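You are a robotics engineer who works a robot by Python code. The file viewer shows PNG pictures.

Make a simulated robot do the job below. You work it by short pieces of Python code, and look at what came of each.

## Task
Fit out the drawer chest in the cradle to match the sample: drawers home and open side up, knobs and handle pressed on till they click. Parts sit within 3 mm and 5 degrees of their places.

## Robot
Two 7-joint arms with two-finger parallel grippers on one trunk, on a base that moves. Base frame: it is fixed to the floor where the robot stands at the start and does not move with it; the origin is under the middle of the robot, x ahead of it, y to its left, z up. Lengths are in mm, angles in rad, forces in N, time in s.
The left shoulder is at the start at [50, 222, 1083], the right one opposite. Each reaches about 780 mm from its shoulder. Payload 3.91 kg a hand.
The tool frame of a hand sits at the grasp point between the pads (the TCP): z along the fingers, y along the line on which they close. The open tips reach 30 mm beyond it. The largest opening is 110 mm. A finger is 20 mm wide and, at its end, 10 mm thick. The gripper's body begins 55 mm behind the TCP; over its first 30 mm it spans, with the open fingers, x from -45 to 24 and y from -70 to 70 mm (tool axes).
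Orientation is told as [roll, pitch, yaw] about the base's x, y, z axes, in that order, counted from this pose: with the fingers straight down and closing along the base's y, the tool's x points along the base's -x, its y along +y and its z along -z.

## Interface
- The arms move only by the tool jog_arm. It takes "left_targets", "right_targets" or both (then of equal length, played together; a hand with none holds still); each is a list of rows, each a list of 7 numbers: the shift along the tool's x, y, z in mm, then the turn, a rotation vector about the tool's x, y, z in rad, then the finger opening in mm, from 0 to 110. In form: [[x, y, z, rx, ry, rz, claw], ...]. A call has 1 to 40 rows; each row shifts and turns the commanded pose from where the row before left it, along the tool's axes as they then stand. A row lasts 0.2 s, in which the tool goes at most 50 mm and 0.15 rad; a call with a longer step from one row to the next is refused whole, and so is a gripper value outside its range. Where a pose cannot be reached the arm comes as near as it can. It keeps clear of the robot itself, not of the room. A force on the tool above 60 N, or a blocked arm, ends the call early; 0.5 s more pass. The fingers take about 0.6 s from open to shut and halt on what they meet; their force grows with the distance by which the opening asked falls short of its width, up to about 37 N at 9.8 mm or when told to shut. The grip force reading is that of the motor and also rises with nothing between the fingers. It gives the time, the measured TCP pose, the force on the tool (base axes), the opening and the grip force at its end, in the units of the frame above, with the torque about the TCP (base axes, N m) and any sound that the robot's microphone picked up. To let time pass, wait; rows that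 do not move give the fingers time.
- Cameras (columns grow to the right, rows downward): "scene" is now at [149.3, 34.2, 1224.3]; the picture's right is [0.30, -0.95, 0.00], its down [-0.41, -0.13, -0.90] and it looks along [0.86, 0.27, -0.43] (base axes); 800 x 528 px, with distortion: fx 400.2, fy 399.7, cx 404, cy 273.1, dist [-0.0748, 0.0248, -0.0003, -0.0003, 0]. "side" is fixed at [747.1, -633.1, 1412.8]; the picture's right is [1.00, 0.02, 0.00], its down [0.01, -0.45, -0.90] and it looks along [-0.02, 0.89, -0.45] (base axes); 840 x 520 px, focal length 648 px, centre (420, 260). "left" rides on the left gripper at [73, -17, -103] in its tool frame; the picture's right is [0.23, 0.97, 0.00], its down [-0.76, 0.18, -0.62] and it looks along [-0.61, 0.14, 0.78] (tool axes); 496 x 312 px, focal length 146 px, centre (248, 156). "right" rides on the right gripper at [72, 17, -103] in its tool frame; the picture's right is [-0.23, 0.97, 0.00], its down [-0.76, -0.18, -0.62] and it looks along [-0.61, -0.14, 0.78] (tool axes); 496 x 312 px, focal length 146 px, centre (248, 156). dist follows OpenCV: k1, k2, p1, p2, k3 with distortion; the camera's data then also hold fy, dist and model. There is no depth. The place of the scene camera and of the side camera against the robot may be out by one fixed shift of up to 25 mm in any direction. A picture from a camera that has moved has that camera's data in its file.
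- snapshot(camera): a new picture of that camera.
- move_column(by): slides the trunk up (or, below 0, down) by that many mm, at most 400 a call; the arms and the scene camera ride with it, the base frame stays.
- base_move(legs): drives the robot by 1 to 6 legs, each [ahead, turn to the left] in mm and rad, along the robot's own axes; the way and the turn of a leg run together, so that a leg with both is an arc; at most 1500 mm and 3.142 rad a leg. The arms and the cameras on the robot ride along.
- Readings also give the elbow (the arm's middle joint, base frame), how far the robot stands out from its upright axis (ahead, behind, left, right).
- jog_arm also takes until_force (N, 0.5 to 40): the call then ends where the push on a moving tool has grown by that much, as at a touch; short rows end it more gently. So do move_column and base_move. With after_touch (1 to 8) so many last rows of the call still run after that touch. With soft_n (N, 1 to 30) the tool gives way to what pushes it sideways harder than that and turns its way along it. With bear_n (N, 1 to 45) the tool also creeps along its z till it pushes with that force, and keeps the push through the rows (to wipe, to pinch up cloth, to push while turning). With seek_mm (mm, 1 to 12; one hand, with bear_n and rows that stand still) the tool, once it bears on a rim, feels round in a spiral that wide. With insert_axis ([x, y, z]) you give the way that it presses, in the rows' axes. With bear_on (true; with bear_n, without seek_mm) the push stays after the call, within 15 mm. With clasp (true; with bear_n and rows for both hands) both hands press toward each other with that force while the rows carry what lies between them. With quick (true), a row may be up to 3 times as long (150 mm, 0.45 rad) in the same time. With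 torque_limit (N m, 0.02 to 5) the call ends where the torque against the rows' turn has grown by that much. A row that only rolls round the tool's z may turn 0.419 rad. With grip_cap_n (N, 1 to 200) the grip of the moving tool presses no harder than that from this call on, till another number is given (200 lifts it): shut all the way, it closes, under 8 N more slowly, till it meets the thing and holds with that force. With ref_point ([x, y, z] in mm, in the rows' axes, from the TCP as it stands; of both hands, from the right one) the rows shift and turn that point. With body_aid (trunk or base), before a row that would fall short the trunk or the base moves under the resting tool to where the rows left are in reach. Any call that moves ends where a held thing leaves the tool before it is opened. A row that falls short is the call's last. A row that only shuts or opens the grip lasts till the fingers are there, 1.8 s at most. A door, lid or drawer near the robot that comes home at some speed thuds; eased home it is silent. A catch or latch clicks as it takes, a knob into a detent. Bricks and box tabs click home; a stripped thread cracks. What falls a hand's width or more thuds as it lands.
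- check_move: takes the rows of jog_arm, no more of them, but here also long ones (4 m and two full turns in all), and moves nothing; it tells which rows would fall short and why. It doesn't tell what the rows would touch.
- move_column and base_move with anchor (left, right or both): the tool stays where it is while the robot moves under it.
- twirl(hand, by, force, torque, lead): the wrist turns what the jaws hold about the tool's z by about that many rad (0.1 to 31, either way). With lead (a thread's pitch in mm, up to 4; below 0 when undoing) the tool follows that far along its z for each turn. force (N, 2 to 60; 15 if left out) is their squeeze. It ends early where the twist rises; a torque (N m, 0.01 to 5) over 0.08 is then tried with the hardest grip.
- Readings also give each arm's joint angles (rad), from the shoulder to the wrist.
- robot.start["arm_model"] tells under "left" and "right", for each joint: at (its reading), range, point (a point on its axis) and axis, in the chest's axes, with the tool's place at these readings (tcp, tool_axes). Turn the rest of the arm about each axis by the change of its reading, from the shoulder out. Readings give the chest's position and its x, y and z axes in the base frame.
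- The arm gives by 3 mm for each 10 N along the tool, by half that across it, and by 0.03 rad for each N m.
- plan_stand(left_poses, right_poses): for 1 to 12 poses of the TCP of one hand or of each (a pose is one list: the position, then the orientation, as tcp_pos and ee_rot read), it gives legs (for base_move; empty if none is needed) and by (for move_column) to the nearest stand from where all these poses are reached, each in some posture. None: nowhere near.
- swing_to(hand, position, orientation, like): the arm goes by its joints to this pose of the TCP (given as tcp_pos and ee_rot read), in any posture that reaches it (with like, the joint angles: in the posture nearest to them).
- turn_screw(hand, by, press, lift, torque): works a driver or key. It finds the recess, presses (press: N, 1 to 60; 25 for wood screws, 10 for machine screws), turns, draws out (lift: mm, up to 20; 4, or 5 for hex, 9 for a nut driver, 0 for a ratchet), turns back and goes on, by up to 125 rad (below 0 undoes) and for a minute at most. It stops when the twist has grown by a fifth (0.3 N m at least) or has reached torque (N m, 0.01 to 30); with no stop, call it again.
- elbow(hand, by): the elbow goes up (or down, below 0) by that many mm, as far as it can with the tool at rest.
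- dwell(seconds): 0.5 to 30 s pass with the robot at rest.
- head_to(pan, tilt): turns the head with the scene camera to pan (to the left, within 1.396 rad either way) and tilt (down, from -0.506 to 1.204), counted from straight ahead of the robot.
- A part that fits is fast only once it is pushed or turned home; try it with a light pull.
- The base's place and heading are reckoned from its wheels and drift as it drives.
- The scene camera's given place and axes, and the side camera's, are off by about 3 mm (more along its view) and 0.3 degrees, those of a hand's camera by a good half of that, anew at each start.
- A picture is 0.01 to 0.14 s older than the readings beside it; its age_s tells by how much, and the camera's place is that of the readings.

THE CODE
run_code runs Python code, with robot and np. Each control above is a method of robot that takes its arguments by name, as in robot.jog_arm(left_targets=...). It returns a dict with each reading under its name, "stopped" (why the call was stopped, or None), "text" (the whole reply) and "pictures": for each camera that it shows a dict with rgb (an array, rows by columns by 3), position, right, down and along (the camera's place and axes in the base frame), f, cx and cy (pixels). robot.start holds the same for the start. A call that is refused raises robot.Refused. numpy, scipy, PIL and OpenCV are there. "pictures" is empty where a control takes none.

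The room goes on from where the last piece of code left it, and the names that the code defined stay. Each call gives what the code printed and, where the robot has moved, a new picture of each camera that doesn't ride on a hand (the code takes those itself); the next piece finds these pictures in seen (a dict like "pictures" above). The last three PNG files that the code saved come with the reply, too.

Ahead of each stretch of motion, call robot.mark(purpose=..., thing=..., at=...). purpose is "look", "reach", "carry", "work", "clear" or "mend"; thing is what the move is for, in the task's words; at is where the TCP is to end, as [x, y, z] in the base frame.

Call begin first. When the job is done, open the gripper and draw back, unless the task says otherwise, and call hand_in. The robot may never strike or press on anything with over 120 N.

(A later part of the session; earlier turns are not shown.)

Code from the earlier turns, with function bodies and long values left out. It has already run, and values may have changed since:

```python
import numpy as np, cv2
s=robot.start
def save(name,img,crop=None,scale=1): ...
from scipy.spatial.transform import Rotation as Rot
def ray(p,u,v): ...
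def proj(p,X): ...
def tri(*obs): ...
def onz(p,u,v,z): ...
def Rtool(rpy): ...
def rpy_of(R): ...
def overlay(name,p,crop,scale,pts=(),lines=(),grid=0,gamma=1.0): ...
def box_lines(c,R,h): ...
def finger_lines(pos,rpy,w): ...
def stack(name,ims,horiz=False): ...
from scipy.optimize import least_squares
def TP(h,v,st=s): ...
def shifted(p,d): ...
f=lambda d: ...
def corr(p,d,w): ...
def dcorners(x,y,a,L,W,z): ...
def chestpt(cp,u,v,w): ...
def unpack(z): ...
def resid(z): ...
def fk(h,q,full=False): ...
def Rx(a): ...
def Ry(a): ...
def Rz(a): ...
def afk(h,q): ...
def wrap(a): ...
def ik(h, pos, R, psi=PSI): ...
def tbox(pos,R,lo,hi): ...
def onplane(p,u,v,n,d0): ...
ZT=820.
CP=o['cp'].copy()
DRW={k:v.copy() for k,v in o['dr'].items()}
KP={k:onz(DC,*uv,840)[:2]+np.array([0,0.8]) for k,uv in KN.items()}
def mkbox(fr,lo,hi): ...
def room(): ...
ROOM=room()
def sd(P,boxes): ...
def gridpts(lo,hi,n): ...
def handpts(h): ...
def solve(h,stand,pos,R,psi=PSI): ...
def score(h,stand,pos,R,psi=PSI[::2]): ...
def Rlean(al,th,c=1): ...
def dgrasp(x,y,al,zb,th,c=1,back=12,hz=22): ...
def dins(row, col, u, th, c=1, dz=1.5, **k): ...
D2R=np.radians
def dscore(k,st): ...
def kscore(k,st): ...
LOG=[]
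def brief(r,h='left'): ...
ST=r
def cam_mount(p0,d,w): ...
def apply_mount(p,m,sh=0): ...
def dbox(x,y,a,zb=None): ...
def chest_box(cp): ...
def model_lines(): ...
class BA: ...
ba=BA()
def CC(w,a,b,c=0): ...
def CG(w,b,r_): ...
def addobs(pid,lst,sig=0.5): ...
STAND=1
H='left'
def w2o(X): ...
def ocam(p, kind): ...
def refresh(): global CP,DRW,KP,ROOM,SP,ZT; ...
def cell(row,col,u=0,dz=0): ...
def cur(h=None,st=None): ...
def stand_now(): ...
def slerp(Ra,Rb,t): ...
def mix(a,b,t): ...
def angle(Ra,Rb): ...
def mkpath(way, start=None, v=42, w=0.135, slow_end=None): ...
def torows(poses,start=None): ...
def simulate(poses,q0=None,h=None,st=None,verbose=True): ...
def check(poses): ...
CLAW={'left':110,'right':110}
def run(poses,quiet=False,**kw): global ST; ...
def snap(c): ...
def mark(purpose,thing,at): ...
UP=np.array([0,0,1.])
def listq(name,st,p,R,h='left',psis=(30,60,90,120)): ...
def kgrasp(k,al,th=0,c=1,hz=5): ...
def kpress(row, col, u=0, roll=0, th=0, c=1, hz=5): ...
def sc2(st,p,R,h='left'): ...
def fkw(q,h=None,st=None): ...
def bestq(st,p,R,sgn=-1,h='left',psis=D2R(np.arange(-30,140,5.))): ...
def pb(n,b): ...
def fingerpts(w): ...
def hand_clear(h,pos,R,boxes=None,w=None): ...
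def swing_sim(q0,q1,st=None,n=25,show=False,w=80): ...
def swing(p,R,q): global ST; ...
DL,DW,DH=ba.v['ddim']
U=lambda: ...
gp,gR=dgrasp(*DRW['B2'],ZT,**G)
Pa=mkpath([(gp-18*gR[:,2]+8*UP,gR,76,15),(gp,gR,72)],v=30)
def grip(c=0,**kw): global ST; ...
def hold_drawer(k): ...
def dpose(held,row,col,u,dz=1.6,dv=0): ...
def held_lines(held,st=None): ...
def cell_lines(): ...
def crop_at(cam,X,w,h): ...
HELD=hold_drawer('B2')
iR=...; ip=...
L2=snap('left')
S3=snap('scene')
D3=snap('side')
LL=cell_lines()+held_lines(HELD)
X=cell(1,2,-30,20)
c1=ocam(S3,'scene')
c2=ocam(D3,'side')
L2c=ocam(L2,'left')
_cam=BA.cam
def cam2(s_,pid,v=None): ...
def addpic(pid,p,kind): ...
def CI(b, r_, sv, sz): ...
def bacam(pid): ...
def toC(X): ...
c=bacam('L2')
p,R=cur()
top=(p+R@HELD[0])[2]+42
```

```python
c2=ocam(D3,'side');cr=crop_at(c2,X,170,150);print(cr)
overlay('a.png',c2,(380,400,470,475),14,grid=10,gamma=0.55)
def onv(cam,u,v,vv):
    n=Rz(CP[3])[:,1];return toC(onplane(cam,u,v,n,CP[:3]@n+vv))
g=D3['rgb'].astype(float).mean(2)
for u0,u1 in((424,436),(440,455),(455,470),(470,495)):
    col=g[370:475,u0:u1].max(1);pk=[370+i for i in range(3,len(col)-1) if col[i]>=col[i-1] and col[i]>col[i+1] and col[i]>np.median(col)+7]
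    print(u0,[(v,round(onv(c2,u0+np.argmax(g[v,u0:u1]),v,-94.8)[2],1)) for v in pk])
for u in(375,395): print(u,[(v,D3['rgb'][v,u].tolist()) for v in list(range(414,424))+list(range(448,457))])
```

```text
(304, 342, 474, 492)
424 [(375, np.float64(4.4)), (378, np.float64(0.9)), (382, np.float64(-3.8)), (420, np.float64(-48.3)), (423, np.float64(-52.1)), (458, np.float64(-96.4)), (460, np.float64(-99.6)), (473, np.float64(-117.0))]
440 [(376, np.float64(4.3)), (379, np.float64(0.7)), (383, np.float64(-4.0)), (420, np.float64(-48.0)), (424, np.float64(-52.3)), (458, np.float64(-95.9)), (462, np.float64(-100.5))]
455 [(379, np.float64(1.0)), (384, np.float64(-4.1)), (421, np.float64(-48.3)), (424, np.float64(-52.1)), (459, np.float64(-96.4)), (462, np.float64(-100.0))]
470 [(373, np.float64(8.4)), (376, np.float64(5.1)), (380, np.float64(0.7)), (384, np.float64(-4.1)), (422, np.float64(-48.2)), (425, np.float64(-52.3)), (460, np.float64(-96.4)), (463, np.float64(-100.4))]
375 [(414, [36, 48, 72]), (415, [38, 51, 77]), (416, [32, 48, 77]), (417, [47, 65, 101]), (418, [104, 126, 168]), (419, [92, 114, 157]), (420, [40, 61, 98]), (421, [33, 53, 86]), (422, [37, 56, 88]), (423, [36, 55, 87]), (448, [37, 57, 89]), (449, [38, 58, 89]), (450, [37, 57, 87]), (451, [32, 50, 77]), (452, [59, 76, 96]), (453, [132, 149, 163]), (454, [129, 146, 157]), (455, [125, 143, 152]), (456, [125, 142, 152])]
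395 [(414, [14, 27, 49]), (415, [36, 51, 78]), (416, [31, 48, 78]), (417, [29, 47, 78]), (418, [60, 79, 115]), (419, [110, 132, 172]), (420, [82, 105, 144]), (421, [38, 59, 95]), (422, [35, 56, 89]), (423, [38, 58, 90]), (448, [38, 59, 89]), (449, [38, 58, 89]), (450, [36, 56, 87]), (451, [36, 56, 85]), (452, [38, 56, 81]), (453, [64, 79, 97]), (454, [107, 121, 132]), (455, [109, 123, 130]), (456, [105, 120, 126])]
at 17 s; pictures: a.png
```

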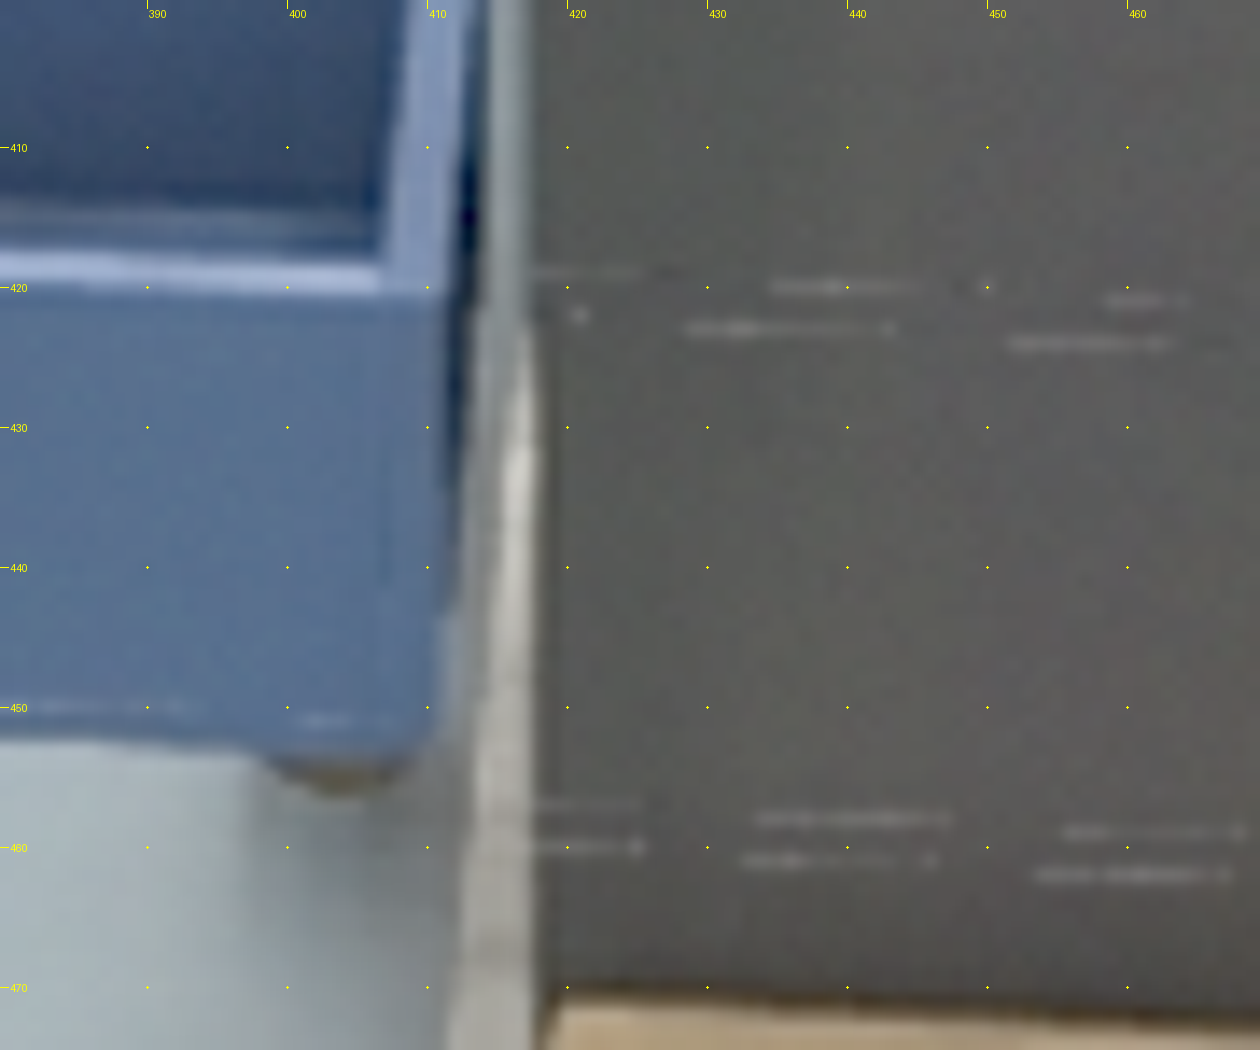

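```python
ba.add('wall',4,0.03);ba.add('grid',[62,48,50],[0.1,0.05,0.05])
for u,v,z in((432,423,-52),(439,420,-48),(457,424,-52),(442,458,-96),(436,461,-100),(461,462,-100),(461,459,-96)):
    X_=onv(c2,u,v,-95);ba.obs.append(('D0',('cp',(X_[0],-95,z)),(u,v),0.5))
ba.solve();ba.show('sh','m_left','e_L2','zt','ddim','cdim','grid','wall','cp','odo1');refresh()
def cell(row,col,u=0,dz=0): return chestpt(CP,u,62*(1-col),-48*(row+1)+dz)
def cell_lines():
    L=box_lines(*mkbox(CP,(0,-95,CP[2]-148),(84,95,CP[2])))
    for r_ in range(3):
        for c in range(3):
            q=[cell(r_,c,0,z)+Rz(CP[3])[:,1]*v for v,z in((29,0),(-29,0),(-29,44),(29,44))];L+=[(q[i],q[(i+1)%4]) for i in range(4)]
    return L
c2=ocam(D3,'side');c=bacam('L2');p,R=cur()
print('model bottom centre',toC(p+R@HELD[0]))
for uv in((375,419.5),(395,420.3),(375,452.3),(395,453.1),(411.5,420.5),(406.5,420.5)): print('side',onv(c2,*uv,-91.2))
print('side far top',onv(c2,375,383.0,-35.2))
for uv in((216.3,145),(275,155.5),(230.3,46.5),(300.5,64),(232.7,42),(299.3,60.3)): print(toC(onz(c,*uv,CP[2]-51.7)))
```

```text
S0 76 rms 0.47 max 2.39; D0 80 rms 0.35 max 1.32; S1 63 rms 0.34 max 1.19; L1 18 rms 0.39 max 0.97; L2 9 rms 0.33 max 0.89; 
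sh [-0.06 -5.4  -8.88] +- [0.88 1.44 1.22]
m_left [ 0.32  0.54 -0.12 -2.84  1.6   1.52] +- [0.46 0.51 0.5  2.35 1.89 1.82]
e_L2 [-0.12  0.05 -0.08  0.32  0.47  0.34] +- [0.33 0.32 0.32 1.37 1.42 1.42]
zt [818.91] +- [0.56]
ddim [77.98 55.55 41.47] +- [0.19 0.19 0.21]
cdim [ 83.65 189.74 147.86] +- [0.38 0.27 0.2 ]
grid [61.94 47.98 50.  ] +- [0.09 0.05 0.05]
wall [3.99] +- [0.03]
cp [ 739.57  -55.26 1036.39  -43.19] +- [0.66 0.45 0.43 2.23]
odo1 [0.51 5.72 9.64] +- [0.53 0.2  0.89]
model bottom centre [-47.5 -63.4 -92.7]
side [-41.5 -91.2 -54.1]
side [-21.9 -91.2 -54. ]
side [-42.9 -91.2 -96.2]
side [-22.7 -91.2 -96. ]
side [ -5.8 -91.2 -53.4]
side [-10.7 -91.2 -53.6]
side far top [-48.6 -35.2 -53.2]
[-85.6 -36.6 -51.7]
[-85.  -91.2 -51.7]
[-10.4 -35.5 -51.7]
[ -8.7 -90.2 -51.7]
[ -7.3 -36.7 -51.7]
[ -6.5 -88.5 -51.7]
at 17 s; pictures: none, as the robot has not moved
```

```python
FL=finger_lines(ST['left_tcp_pos'],ST['left_ee_rot'],ST['left_grip_width'])+tbox(*cur(),(-24,-56,-102),(24,56,-55))
overlay('a.png',c2,(255,290,385,465),8,lines=FL,grid=10,gamma=0.6)
c1=ocam(S3,'scene');overlay('b.png',c1,(540,190,700,330),8,lines=FL+held_lines(HELD),grid=10,gamma=0.6)
for r_ in LOG:
    q=r_['left_joint angles'];a=r_['chest axes'][0];st_=(*r_['chest position'][:2],np.arctan2(a[1],a[0]),r_['chest position'][2]);print(fkw(q,st=st_)[0]-r_['left_tcp_pos'])
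```

```text
[ 1.2  0.1 -0.2]
[ 0.1 -0.3 -0.3]
[-0.  -0.9 -0.2]
[ 0.8  1.5 -2.2]
at 17 s; pictures: a.png, b.png
```

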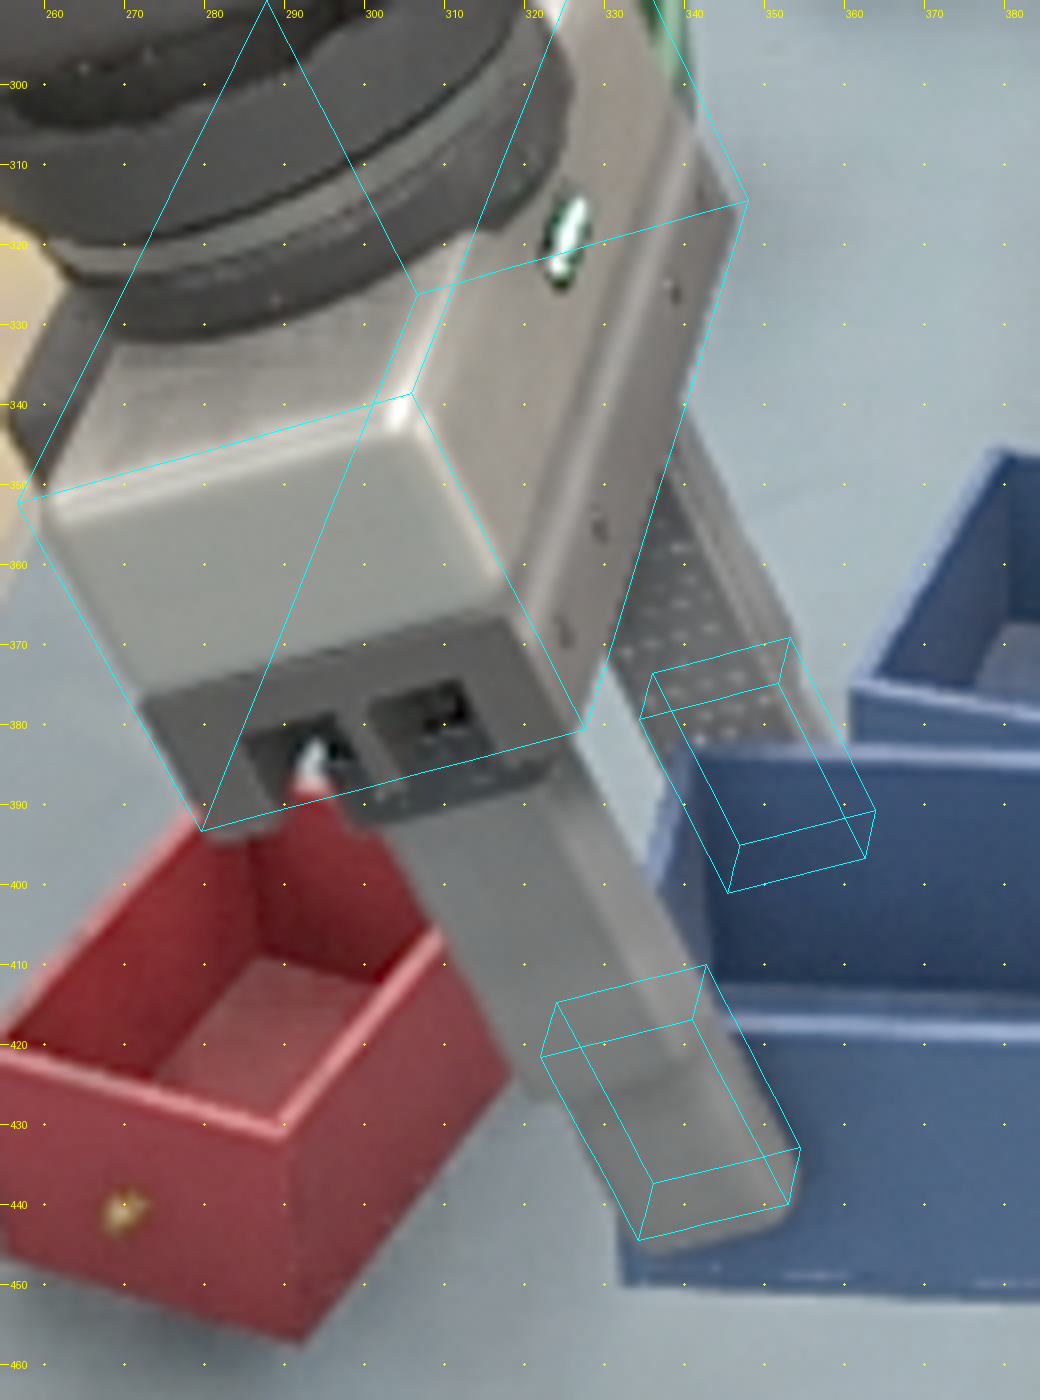

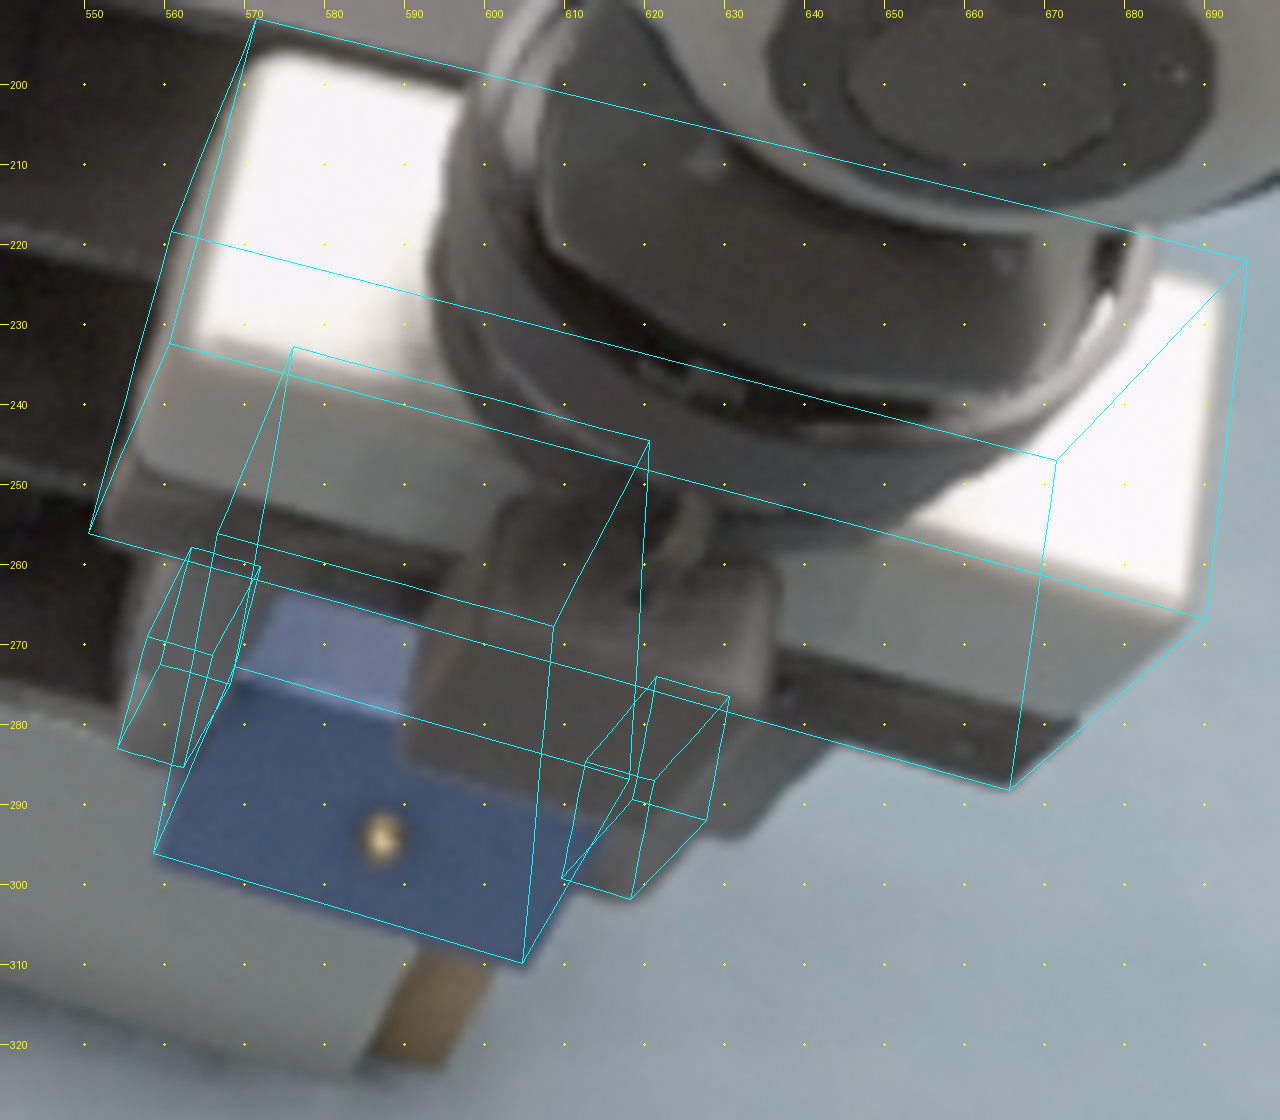

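```python
DL,DW,DH=80.,56.,42.
CMD={'left':(ip+np.array([-0.3,-1.3,0.7]),iR.copy())}
_mk=mkpath
def mkpath(way,start=None,**k): return _mk(way,start or (*CMD[H],CLAW[H]),**k)
_tr=torows
def torows(poses,start=None): return _tr(poses,start or CMD[H])
def run(poses,quiet=False,**kw):
    global ST
    for i in range(0,len(poses),40):
        ch=poses[i:i+40];r=robot.jog_arm(**{H+'_targets':torows(ch)},**kw);ST=r;CLAW[H]=ch[-1][2];LOG.append(r);CMD[H]=ch[-1][:2]
        if r['stopped'] or 'soft_n' in kw or 'bear_n' in kw: CMD[H]=cur()
        if r['stopped']:break
    if not quiet:
        brief(r,H);p,R=cur();print('   err',np.round(p-poses[-1][0],1),'%.3f'%angle(R,poses[-1][1]))
    return r
def brief(r,h='left'):
    ks=['t',h+'_tcp_pos',h+'_ee_rot',h+'_force',h+'_grip_width',h+'_joint angles',h+'_elbow']
    print(' | '.join(f"{k.replace(h+'_','')} {r[k]}" for k in ks if k in r))
    ex={k:v for k,v in r.items() if k not in s and 'allow a turn' not in k and not k.startswith('right' if h=='left' else 'left')}
    if r.get('stopped') or ex: print('   >>',r.get('stopped'),ex)
_sw=swing
def swing(p,R,q):
    r=_sw(p,R,q);CMD[H]=(np.array(p),R);return r
V=lambda:Rz(CP[3])[:,1]
p,R=CMD[H];ctr=p+R@HELD[0];R2=Rz(-0.008)@R;p2=ctr+1.3*V()+1.0*UP-R2@HELD[0]
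poses=[(p2+d*U(),R2,0) for d in(2,6,11,16,21,26,31,36,41,46,51,55,58)]
run(poses,until_force=10)
L3=snap('left');overlay('a.png',ocam(L3,'left'),(140,0,380,170),5.5,lines=cell_lines(),gamma=0.6)
```

```text
t 20.3 | tcp_pos [710.6, -121.5, 989.3] | ee_rot [-0.005, 0.35, 3.08] | force [0.0, 0.3, -0.2] | grip_width 55.9 | joint angles [1.539, 0.576, -1.703, 1.593, 1.189, -1.381, -1.674] | elbow [597.3, 163.4, 1209.7]
   err [ 0.3 -0.5 -0.6] 0.005
at 20 s; pictures: scene, side, a.png
```

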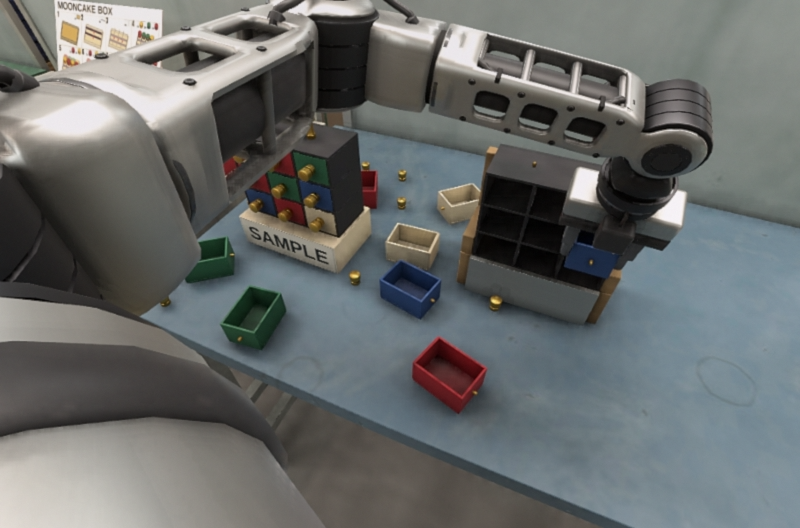

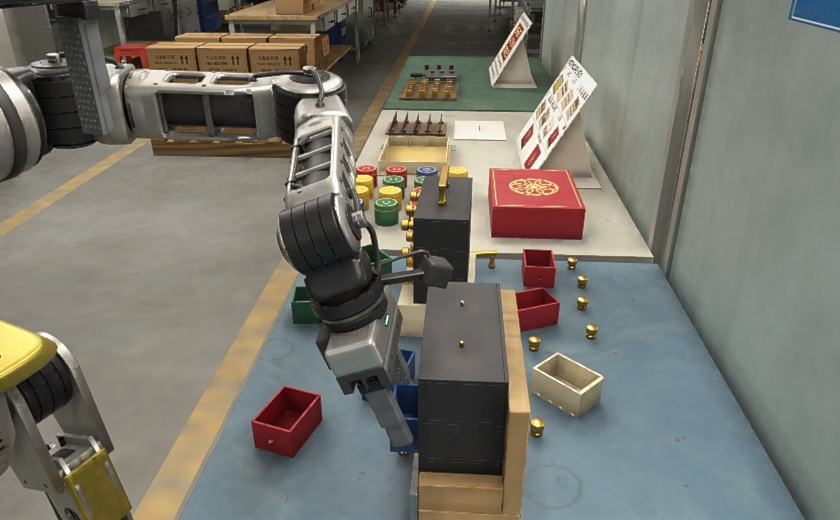

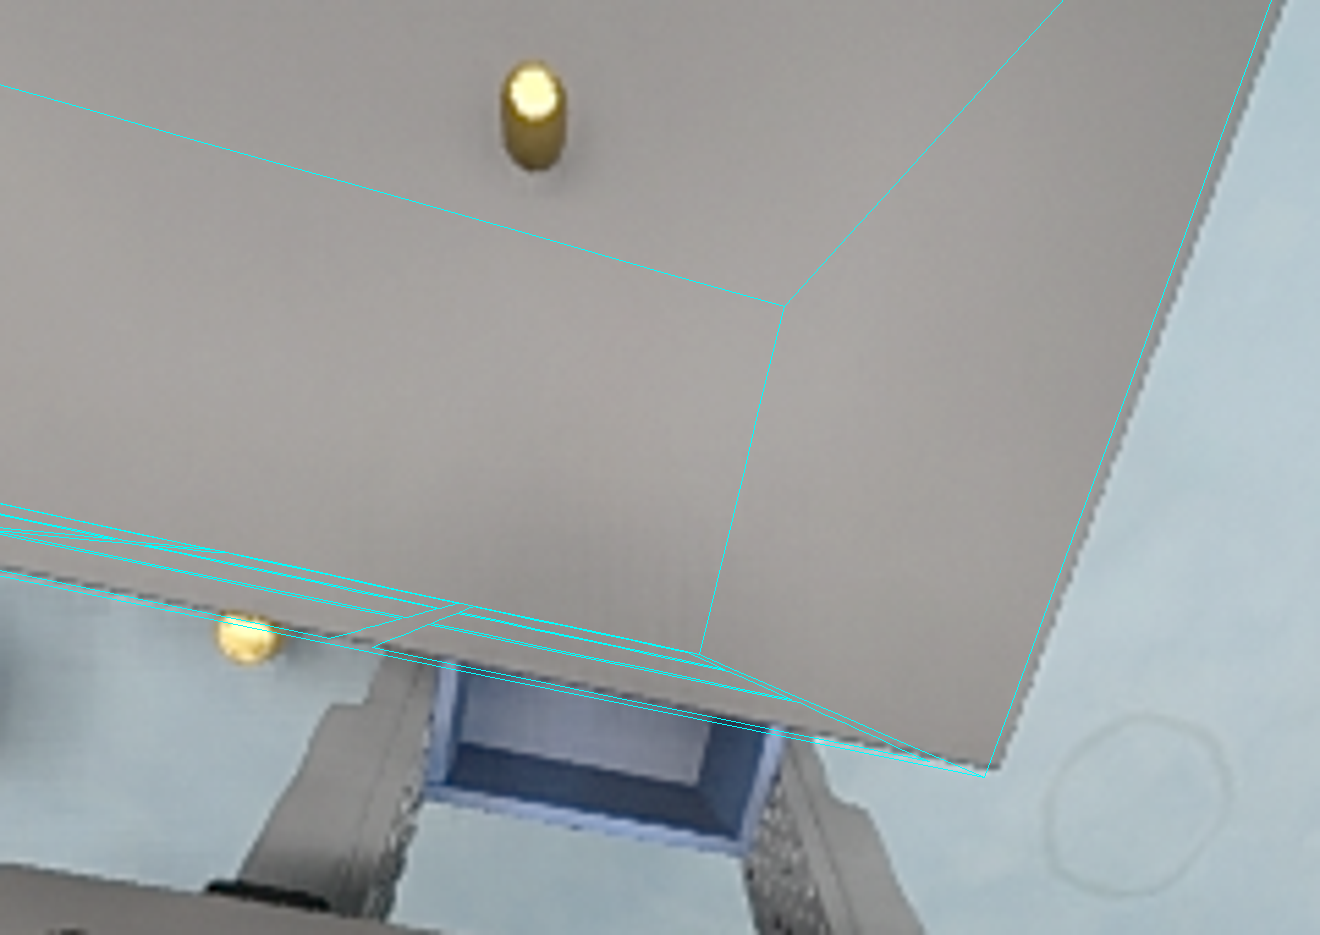

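```python
def lead_u(p,R): return max(toC(p+R@np.array([x,0,z]))[0] for x in(-10,10) for z in(30,-30))
def push_home(name,front,extra=4,dz=0):
    p,R=CMD[H];b=lead_u(p,R)-(front-5)
    mark('work',name,p-lead_u(p,R)*U())
    run([(p,R,68),(p-0.3*b*U(),R,68),(p-0.75*b*U()+0.5*dz*UP,R,68),(p-b*U()+dz*UP,R,68),(p-b*U()+dz*UP,R,24)],quiet=True)
    p,R=CMD[H];d=extra-lead_u(p,R);n=int(np.ceil(d/5))
    r=run([(p+d*(i+1)/n*U(),R,24) for i in range(n)],until_force=4)
    print('   finger edge at u = %.1f'%lead_u(*cur()));return r
print(lead_u(*CMD[H]),lead_u(*cur()))
r=push_home('blue drawer',-27.3)
print(r['text'][:300])
```

```text
-5.33626491719541 -4.9667751859935265
t 24.5 | tcp_pos [716.3, -123.2, 989.9] | ee_rot [-0.003, 0.351, 3.082] | force [-1.9, 0.2, 0.0] | grip_width 24.1 | joint angles [1.536, 0.569, -1.705, 1.569, 1.189, -1.368, -1.688] | elbow [598.8, 161.2, 1215.4]
   >> stopped in row 8 (left hand): the force on the tool changed by as much as was asked; the commanded pose now lies on the row's line, as far along as the tool got {'stopped in row 8 (left hand)': "the force on the tool changed by as much as was asked; the commanded pose now lies on the row's line, as far along as the tool got"}
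   err [-3.3 -1.7  0. ] 0.005
   finger edge at u = 0.8
t: 24.5
left_tcp_pos: [716.3, -123.2, 989.9]
left_ee_rot: [-0.003, 0.351, 3.082]
left_force: [-1.9, 0.2, 0.0]
left_ft_torque: [-0.01, -0.01, 0.02]
left_grip_width: 24.1
left_grasp_force: 0.1
left_joint angles: [1.536, 0.569, -1.705, 1.569, 1.189, -1.368, -1.688]
left_elbow: [598.8, 161.2, 1215.4]
ri
at 25 s; pictures: scene, side
```

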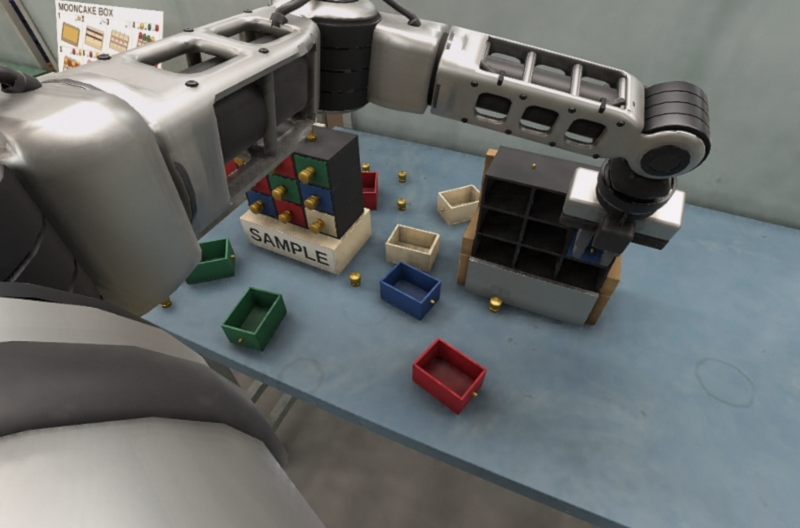

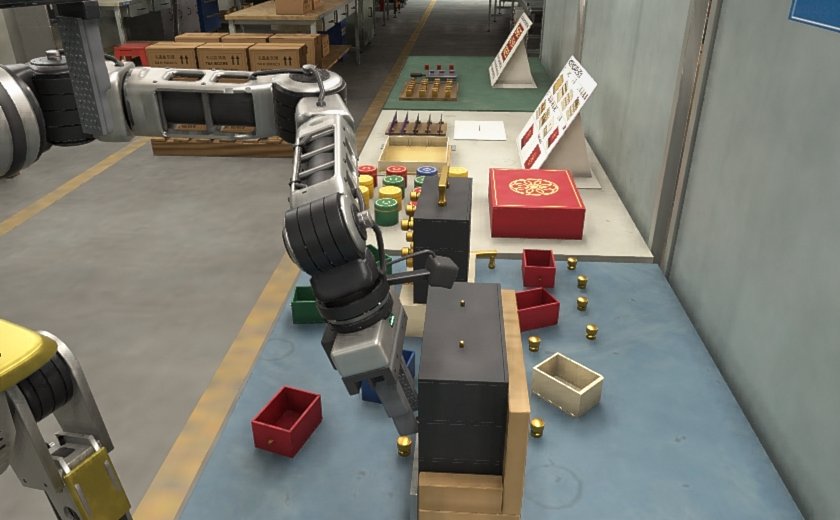

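```python
import re
def run(poses,quiet=False,**kw):
    global ST
    for i in range(0,len(poses),40):
        ch=poses[i:i+40];prev=CMD[H];r=robot.jog_arm(**{H+'_targets':torows(ch)},**kw);ST=r;CLAW[H]=ch[-1][2];LOG.append(r);CMD[H]=ch[-1][:2]
        m=re.search(r'stopped in row (\d+)',r['stopped'] or '')
        if 'soft_n' in kw or 'bear_n' in kw: CMD[H]=cur()
        elif m and "row's line" in r['stopped']:
            j=int(m.group(1))-1;a=prev if j==0 else ch[j-1];b=ch[j];d=b[0]-a[0];t=(cur()[0]-a[0])@d/max(d@d,1e-9);CMD[H]=(a[0]+t*d,slerp(a[1],b[1],np.clip(t,0,1)))
        elif r['stopped']: CMD[H]=cur()
        if r['stopped']:break
    if not quiet:
        brief(r,H);p,R=cur();print('   reading-cmd',np.round(p-CMD[H][0],1),'%.3f'%angle(R,CMD[H][1]))
    return r
def brief(r,h='left'):
    ks=['t',h+'_tcp_pos',h+'_force',h+'_grip_width',h+'_joint angles',h+'_elbow']
    print(' | '.join(f"{k.replace(h+'_','')} {r[k]}" for k in ks if k in r))
    ex={k:v for k,v in r.items() if k not in s and 'allow a turn' not in k and not k.startswith('right' if h=='left' else 'left') and not k.startswith('stopped in')}
    if r.get('stopped') or ex: print('   >>',(r.get('stopped') or '')[:260],ex)
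a_=p2+58*U();CMD[H]=(a_+((cur()[0]-a_)@U())*U(),R2)
ba.extra.append(lambda v:(v['cp'][2]-218-v['zt'][0])/0.4)
for k in('L1','L2'): ba.pr['e_'+k]=(np.zeros(6),np.array([.7]*3+[2.5]*3))
ba.solve();ba.show('m_left','zt','cp','odo1');refresh()
def hold_drawer(k):
    p,R=CMD[H];x,y,a=DRW[k];Rd=Rz(a);yt=R[:,1]*np.sign(R[:,1]@Rd[:,1]);xd=np.cross(yt,UP);xd/=np.linalg.norm(xd);Rd=np.c_[xd,yt,np.cross(xd,yt)]
    c=np.array([x,y,ZT])-1.0*xd;l=R.T@(c-p);l[1]=0
    return l,R.T@Rd
def hold_at(k,gp,gR):
    sv=CMD[H];CMD[H]=(gp,gR);h_=hold_drawer(k);CMD[H]=sv;return h_
def dpose(held,row,col,u,dz=1.3,dv=0):
    Rd=Rz(CP[3]+np.pi);c=cell(row,col,u+DL/2,dz)+dv*V();R=Rd@held[1].T;return c-R@held[0],R
def held_lines(held,pose=None):
    p,R=pose or cur();Rd=R@held[1];return box_lines(p+R@held[0]+Rd[:,2]*DH/2,Rd,np.array([DL,DW,DH])/2)
G=dict(th=D2R(30),c=-1,back=14,hz=18)
gp,gR=dgrasp(*DRW['R1'],ZT,**G);p,R=CMD[H]
Pa=mkpath([(p-45*U(),R,30,25),(gp-50*gR[:,2]+25*UP,gR,78,40),(gp,gR,74)],slow_end=4)
HELD=hold_at('R1',gp,gR);ip,iR=dpose(HELD,2,1,-87)
Pb=mkpath([(gp+62*UP,gR,0,40),(ip-28*U()+3*UP,iR,0,25),(ip,iR,0)],start=(gp,gR,0))
Pc=[(ip+60*U(),iR,0)]
simulate(Pa+Pb+Pc);check(Pa+Pb+Pc)
def carried_clear(poses,held,boxes):
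    pts=gridpts((-40,-28,0),(47,28,42),(5,4,3));return [round(float(sd(p+(held[0]+pts@held[1].T)@R.T,boxes).min())) for p,R,*_ in poses]
def loose(ex=()): return [dbox(*v) for k,v in DRW.items() if k not in ex and k not in DONE]+[(np.r_[v,ZT+10],np.eye(3),np.array([10,10,10.])) for k,v in KP.items() if k not in ex and k not in DONE]
DONE={'B2'}
print(carried_clear(Pb,HELD,loose(['R1'])+[b for k,b in ROOM.items() if k!='table']),[round(hand_clear(H,p,R,loose(['R1']),w=c)) for p,R,c in Pa])
```

```text
S0 76 rms 0.48 max 2.52; D0 80 rms 0.35 max 1.30; S1 63 rms 0.34 max 1.20; L1 18 rms 0.38 max 0.95; L2 9 rms 0.31 max 0.80; 
m_left [ 0.32  0.48 -0.08 -2.17  1.29  1.06] +- [0.58 0.6  0.64 2.52 2.18 1.97]
zt [818.7] +- [0.52]
cp [ 739.63  -55.21 1036.38  -43.15] +- [0.66 0.51 0.44 2.25]
odo1 [0.65 5.73 9.75] +- [0.54 0.21 0.9 ]
sim: rows 29 margin 0.27@10 arm clear 85@11 step 0.21@28 hand clear 26@28 q [1.73, 0.66, -2.21, 1.81, 0.97, -1.07, -1.33]
check: every row is in reach
[62, 61, 64, 65, 62, 59, 60, 52, 44, 36, 31, 14, 1] [138, 137, 134, 131, 131, 134, 134, 131, 128, 127, 128, 123, 111, 106, 104]
at 25 s; pictures: scene, side
```

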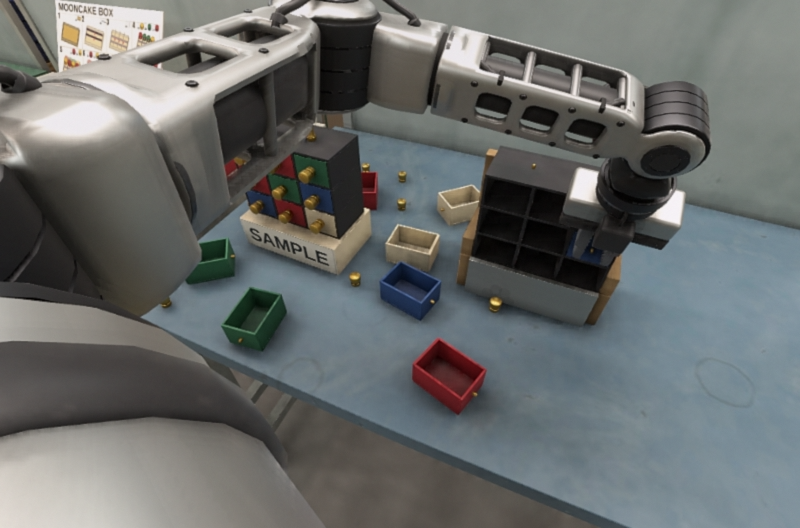

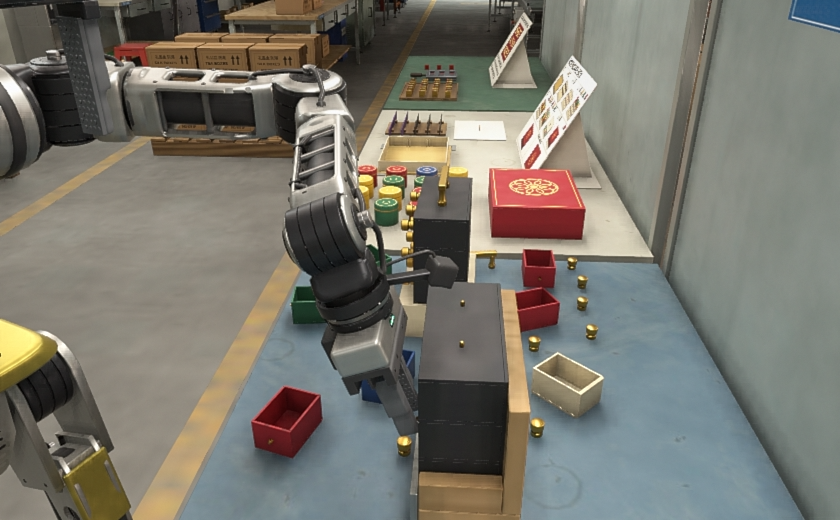

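```python
def fetch_drawer(k,name,Pa,rc,lift,via=None,u0=-90):
    global HELD
    mark('reach',name,Pa[-1][0]);r=run(Pa)
    if r['stopped']: return False
    grip(0);HELD=hold_drawer(k)
    if not 52<ST['left_grip_width']<58: return False
    return carry_drawer(k,name,rc,lift,via,u0)
def carry_path(rc,lift,via,u0,held,start):
    ip,iR=dpose(held,*rc,u0);p,R=start
    return mkpath([(p+lift*UP,R,0,lift*0.6)]+(via(R,iR) if via else [])+[(ip-28*U()+3*UP,iR,0,25),(ip,iR,0)],start=(p,R,0))
def carry_drawer(k,name,rc,lift,via=None,u0=-90):
    mark('carry',name,dpose(HELD,*rc,-27)[0]);r=run(carry_path(rc,lift,via,u0,HELD,CMD[H]));return not r['stopped']
def cmdcam(p):
    # hand camera re-seated on the mean of commanded and read pose
    pr,Rr=cur();pc,Rc=CMD[H];pm=(pr+pc)/2;Rm=slerp(Rr,Rc,0.5);D=Rm@Rr.T;q=dict(p)
    q['position']=pm+D@(np.array(p['position'])-pr)
    for k in('right','down','along'): q[k]=D@np.array(p[k])
    return q,(pm,Rm)
def align_view(rc):
    global LP,DP,POSE
    LP,POSE=cmdcam(snap('left'));DP=snap('side');LL=cell_lines()+held_lines(HELD,POSE);c2=ocam(DP,'side')
    overlay('a.png',ocam(LP,'left'),(150,0,370,170),6,lines=LL,gamma=0.55)
    overlay('b.png',c2,crop_at(c2,cell(*rc,-35,21),130,110),9,lines=held_lines(HELD,POSE),gamma=0.6,grid=10)
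    print('model centre - cell',toC(POSE[0]+POSE[1]@HELD[0])-toC(cell(*rc)))
ok=fetch_drawer('R1','red drawer',Pa,(2,1),62);print(ok);align_view((2,1))
```

```text
t 28.0 | tcp_pos [548.0, -21.6, 861.4] | force [-0.3, -0.6, 1.1] | grip_width 74.5 | joint angles [1.342, 0.463, -1.995, 1.827, 1.215, -1.663, 0.014] | elbow [588.0, 134.3, 1154.5]
   reading-cmd [-0.   1.1 -1.3] 0.012
t 29.0 | tcp_pos [548.1, -21.6, 861.5] | force [-0.3, 0.7, 0.0] | grip_width 56.0 | joint angles [1.342, 0.464, -1.995, 1.827, 1.215, -1.663, 0.014] | elbow [588.0, 134.3, 1154.5]
   >>  {'left_mean force': [-0.17, -0.01, 0.0]}
t 32.3 | tcp_pos [646.5, -58.2, 937.7] | force [0.4, -0.4, -0.3] | grip_width 56.0 | joint angles [1.677, 0.675, -2.152, 2.028, 0.862, -1.241, -1.157] | elbow [594.4, 194.0, 1241.4]
   reading-cmd [-1.  -1.7  0. ] 0.008
True
model centre - cell [-50.4  -0.7   1.4]
at 32 s; pictures: scene, side, a.png, b.png
```

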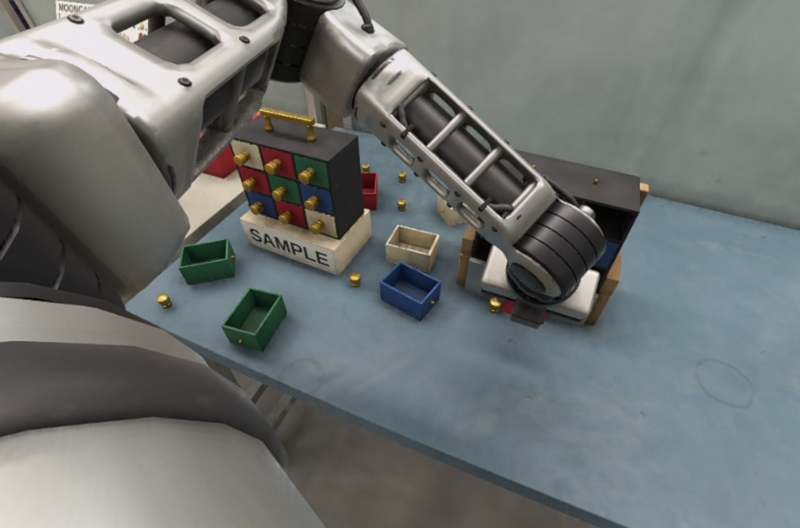

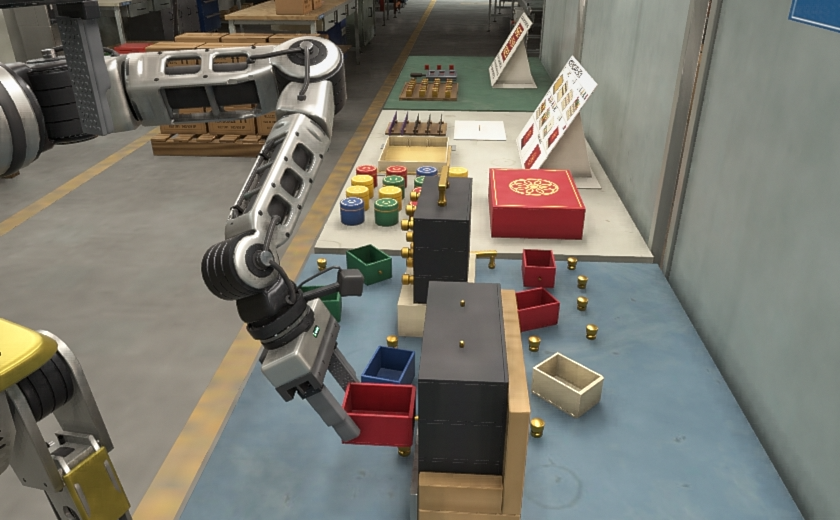

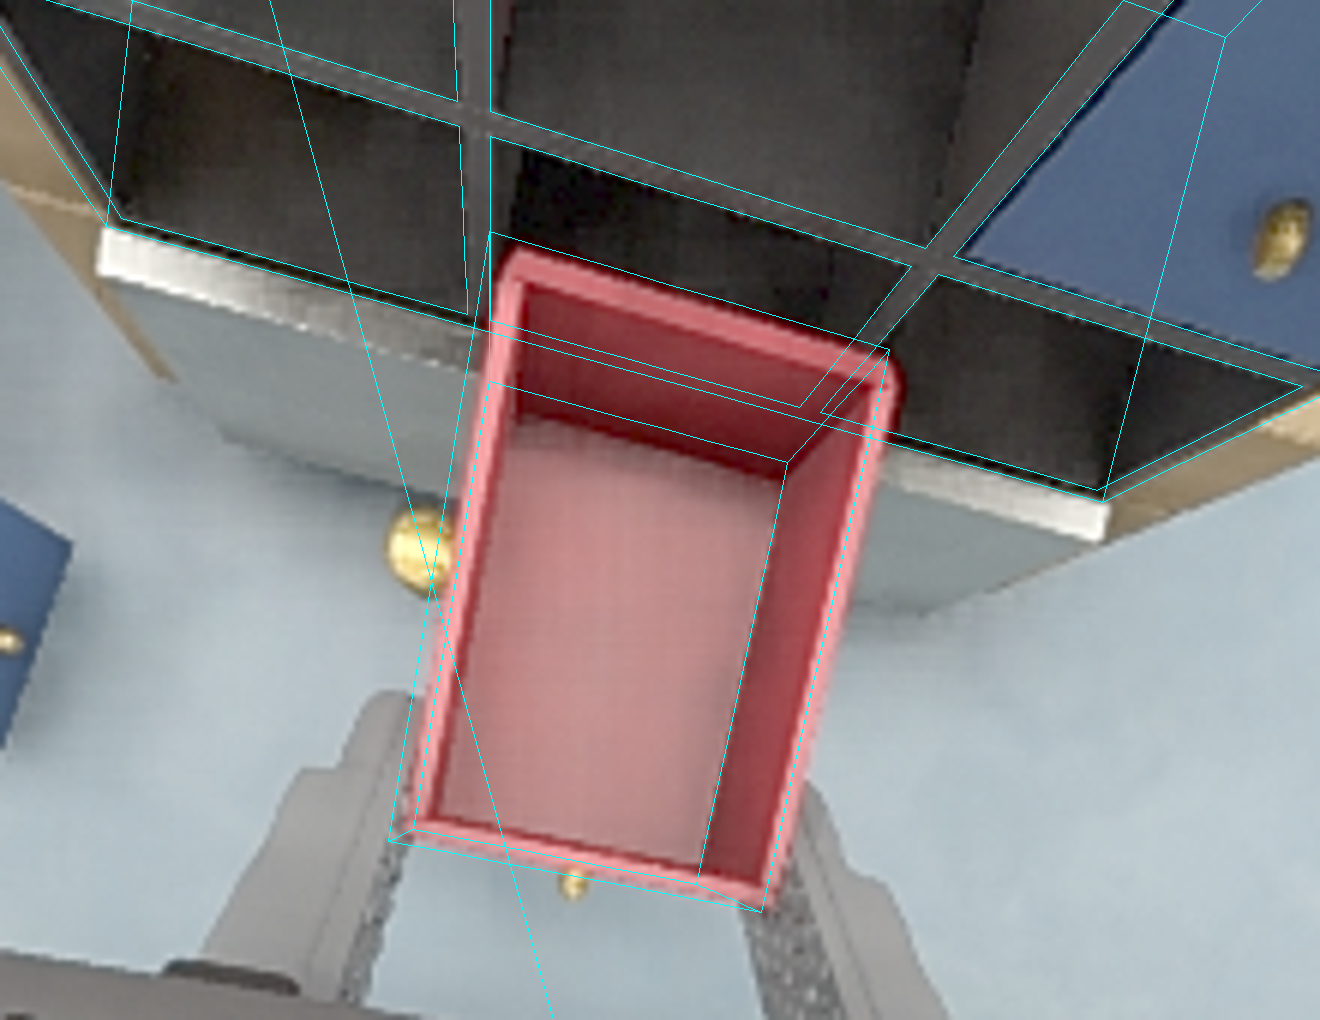

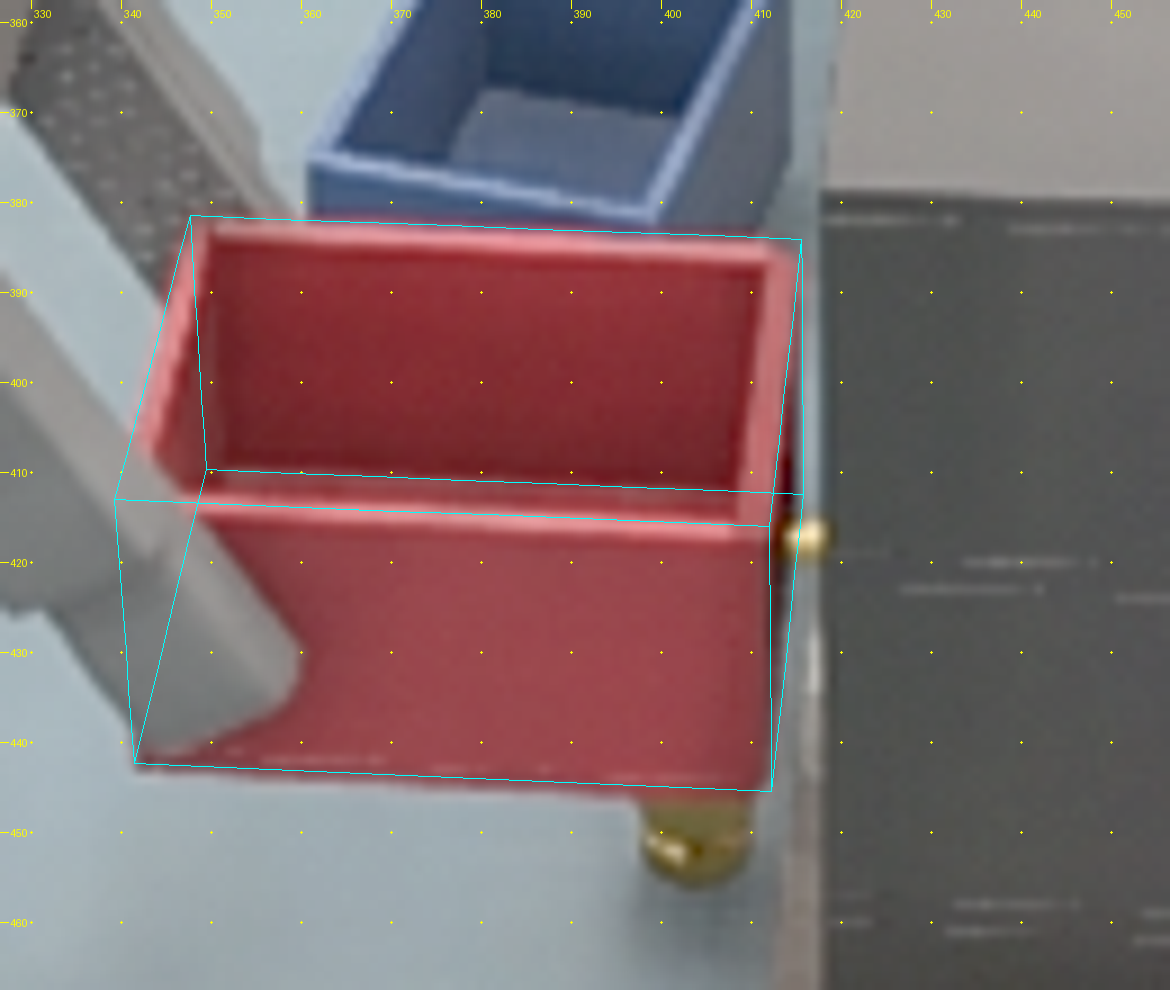

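```python
from scipy.ndimage import map_coordinates,gaussian_filter1d
def lum(p): return (p['rgb'].astype(float)@np.array([.299,.587,.114]))
def edge_meas(cam,img,A,B,toward,pol,n=8,rng=3.5,thr=4):
    # edge A-B; 'toward' a 3D direction across it; pol=-1: gets darker that way
    out=[]
    for t in np.linspace(0,1,n):
        X=A+(B-A)*t;q=proj(cam,[X,X+(B-A)*0.01,X+toward]);d=q[1]-q[0];d/=np.linalg.norm(d);nn=np.array([-d[1],d[0]]);nn*=np.sign(nn@(q[2]-q[0]))
        if not(5<q[0][0]<img.shape[1]-5 and 5<q[0][1]<img.shape[0]-5):continue
        o_=np.arange(-rng-1,rng+1.01,0.1);P=q[0]+o_[:,None,None]*nn+np.arange(-2,2.1,1)[None,:,None]*d
        pr=map_coordinates(img,[P[...,1],P[...,0]],order=3,mode='nearest').mean(1);g=gaussian_filter1d(pr,4,order=1)*10;g=g*pol if pol else np.abs(g)
        i=10+np.argmax(g[10:-10])
        if g[i]>thr and 10<i<len(g)-11: out.append((t,q[0]+o_[i]*nn,nn,g[i]))
    return out
def fit_held(rc,camL,camD,pose,held,draw=True):
    p,R=pose;c0=p+R@held[0];Rd0=R@held[1];IL=lum(camL);ID=lum(camD)
    E=[('L',(-28,25,42),(25,25,42),(0,-1,0),-1),('L',(-28,-25,42),(25,-25,42),(0,1,0),-1),('L',(37,-18,42),(37,18,42),(-1,0,0),-1),('L',(-34,-18,42),(-34,18,42),(1,0,0),-1),
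       ('D',(-28,-25,42),(25,-25,42),(0,1,0),-1),('D',(-28,25,42),(5,25,42),(0,-1,0),-1),('D',(-28,28,42),(5,28,42),(0,1,0),-1),('D',(-20,28,0),(15,28,0),(0,0,-1),0)]
    x=np.zeros(6);cams={'L':camL,'D':camD};ims={'L':IL,'D':ID}
    W=lambda x,l:c0+x[:3]+Rot.from_rotvec(x[3:]*1e-3).as_matrix()@Rd0@np.array(l,float)
    for it in range(3):
        M=[]
        for j,(c,A,B,tw,pol) in enumerate(E):
            for t,uv,nn,g in edge_meas(cams[c],ims[c],W(x,A),W(x,B),Rd0@np.array(tw,float),pol,rng=3.5 if it==0 else 2): M.append((c,np.array(A)+(np.array(B)-np.array(A))*t,uv,nn,j))
        f=lambda x:np.r_[[(proj(cams[c],W(x,l))[0]-uv)@nn/0.6 for c,l,uv,nn,j in M],x[:3]/3,x[3:]/np.array([10,12,12])]
        r=least_squares(f,x,loss='soft_l1');x=r.x
    print('edge resid',[(j,sum(m[4]==j for m in M),round(float(np.mean([a*0.6 for a,m in zip(r.fun,M) if m[4]==j] or [9])),2)) for j in range(len(E))])
    return W(x,(0,0,0)),Rot.from_rotvec(x[3:]*1e-3).as_matrix()@Rd0
def fit_chest(cam,rc,skip=()):
    # lateral/depth offset of the chest's front as seen by this camera (dividers are lighter than the cells)
    img=lum(cam);M=[]
    for r_ in range(3):
        for c in range(3):
            if (r_,c)==rc: E=[((-20,44),(20,44),(0,-1))]
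            else: E=[((29,8),(29,36),(-1,0)),((-29,8),(-29,36),(1,0)),((-20,44),(20,44),(0,-1))]
            if (r_,c) in skip: continue
            for a,b,tw in E:
                A=cell(r_,c,0,a[1])+a[0]*V();B=cell(r_,c,0,b[1])+b[0]*V()
                for t,uv,nn,g in edge_meas(cam,img,A,B,tw[0]*V()+tw[1]*UP,-1,n=5,rng=3,thr=3): M.append((A+(B-A)*t,uv,nn))
    f=lambda x:np.r_[[(proj(cam,X+Rz(CP[3])@x)[0]-uv)@nn/0.6 for X,uv,nn in M],x/np.array([1.5,1.5,1])]
    r=least_squares(f,np.zeros(3),loss='soft_l1');print('chest seen off by',r.x,'n',len(M),'rms %.2f'%(0.6*np.sqrt(np.mean(r.fun**2))));return Rz(CP[3])@r.x
FILLED={(1,2)}
def report(rc):
    cl=ocam(LP,'left');d=fit_chest(cl,rc,FILLED);cl=shifted(cl,-d)
    c,Rd=fit_held(rc,cl,ocam(DP,'side'),POSE,HELD)
    e=Rot.from_matrix(Rz(CP[3]+np.pi).T@Rd).as_rotvec()
    print('centre',toC(c)-toC(cell(*rc)),'rear',toC(c+Rd@[-40,0,0])-toC(cell(*rc)),'front',toC(c+Rd@[40,0,0])-toC(cell(*rc)),'rot mrad',e*1e3);return c,Rd
c,Rd=report((2,1))
```

```text
chest seen off by [-0.8  0.1  1. ] n 39 rms 1.02
edge resid [(0, 8, -0.16), (1, 8, -0.18), (2, 8, 0.04), (3, 8, 0.04), (4, 8, 0.11), (5, 8, -0.04), (6, 8, -0.03), (7, 8, -0.06)]
centre [-48.8  -2.4   1.4] rear [-8.8 -2.6  1.4] front [-88.8  -2.2   1.5] rot mrad [-10.   -0.4  -4.4]
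at 32 s; pictures: none, as the robot has not moved
```

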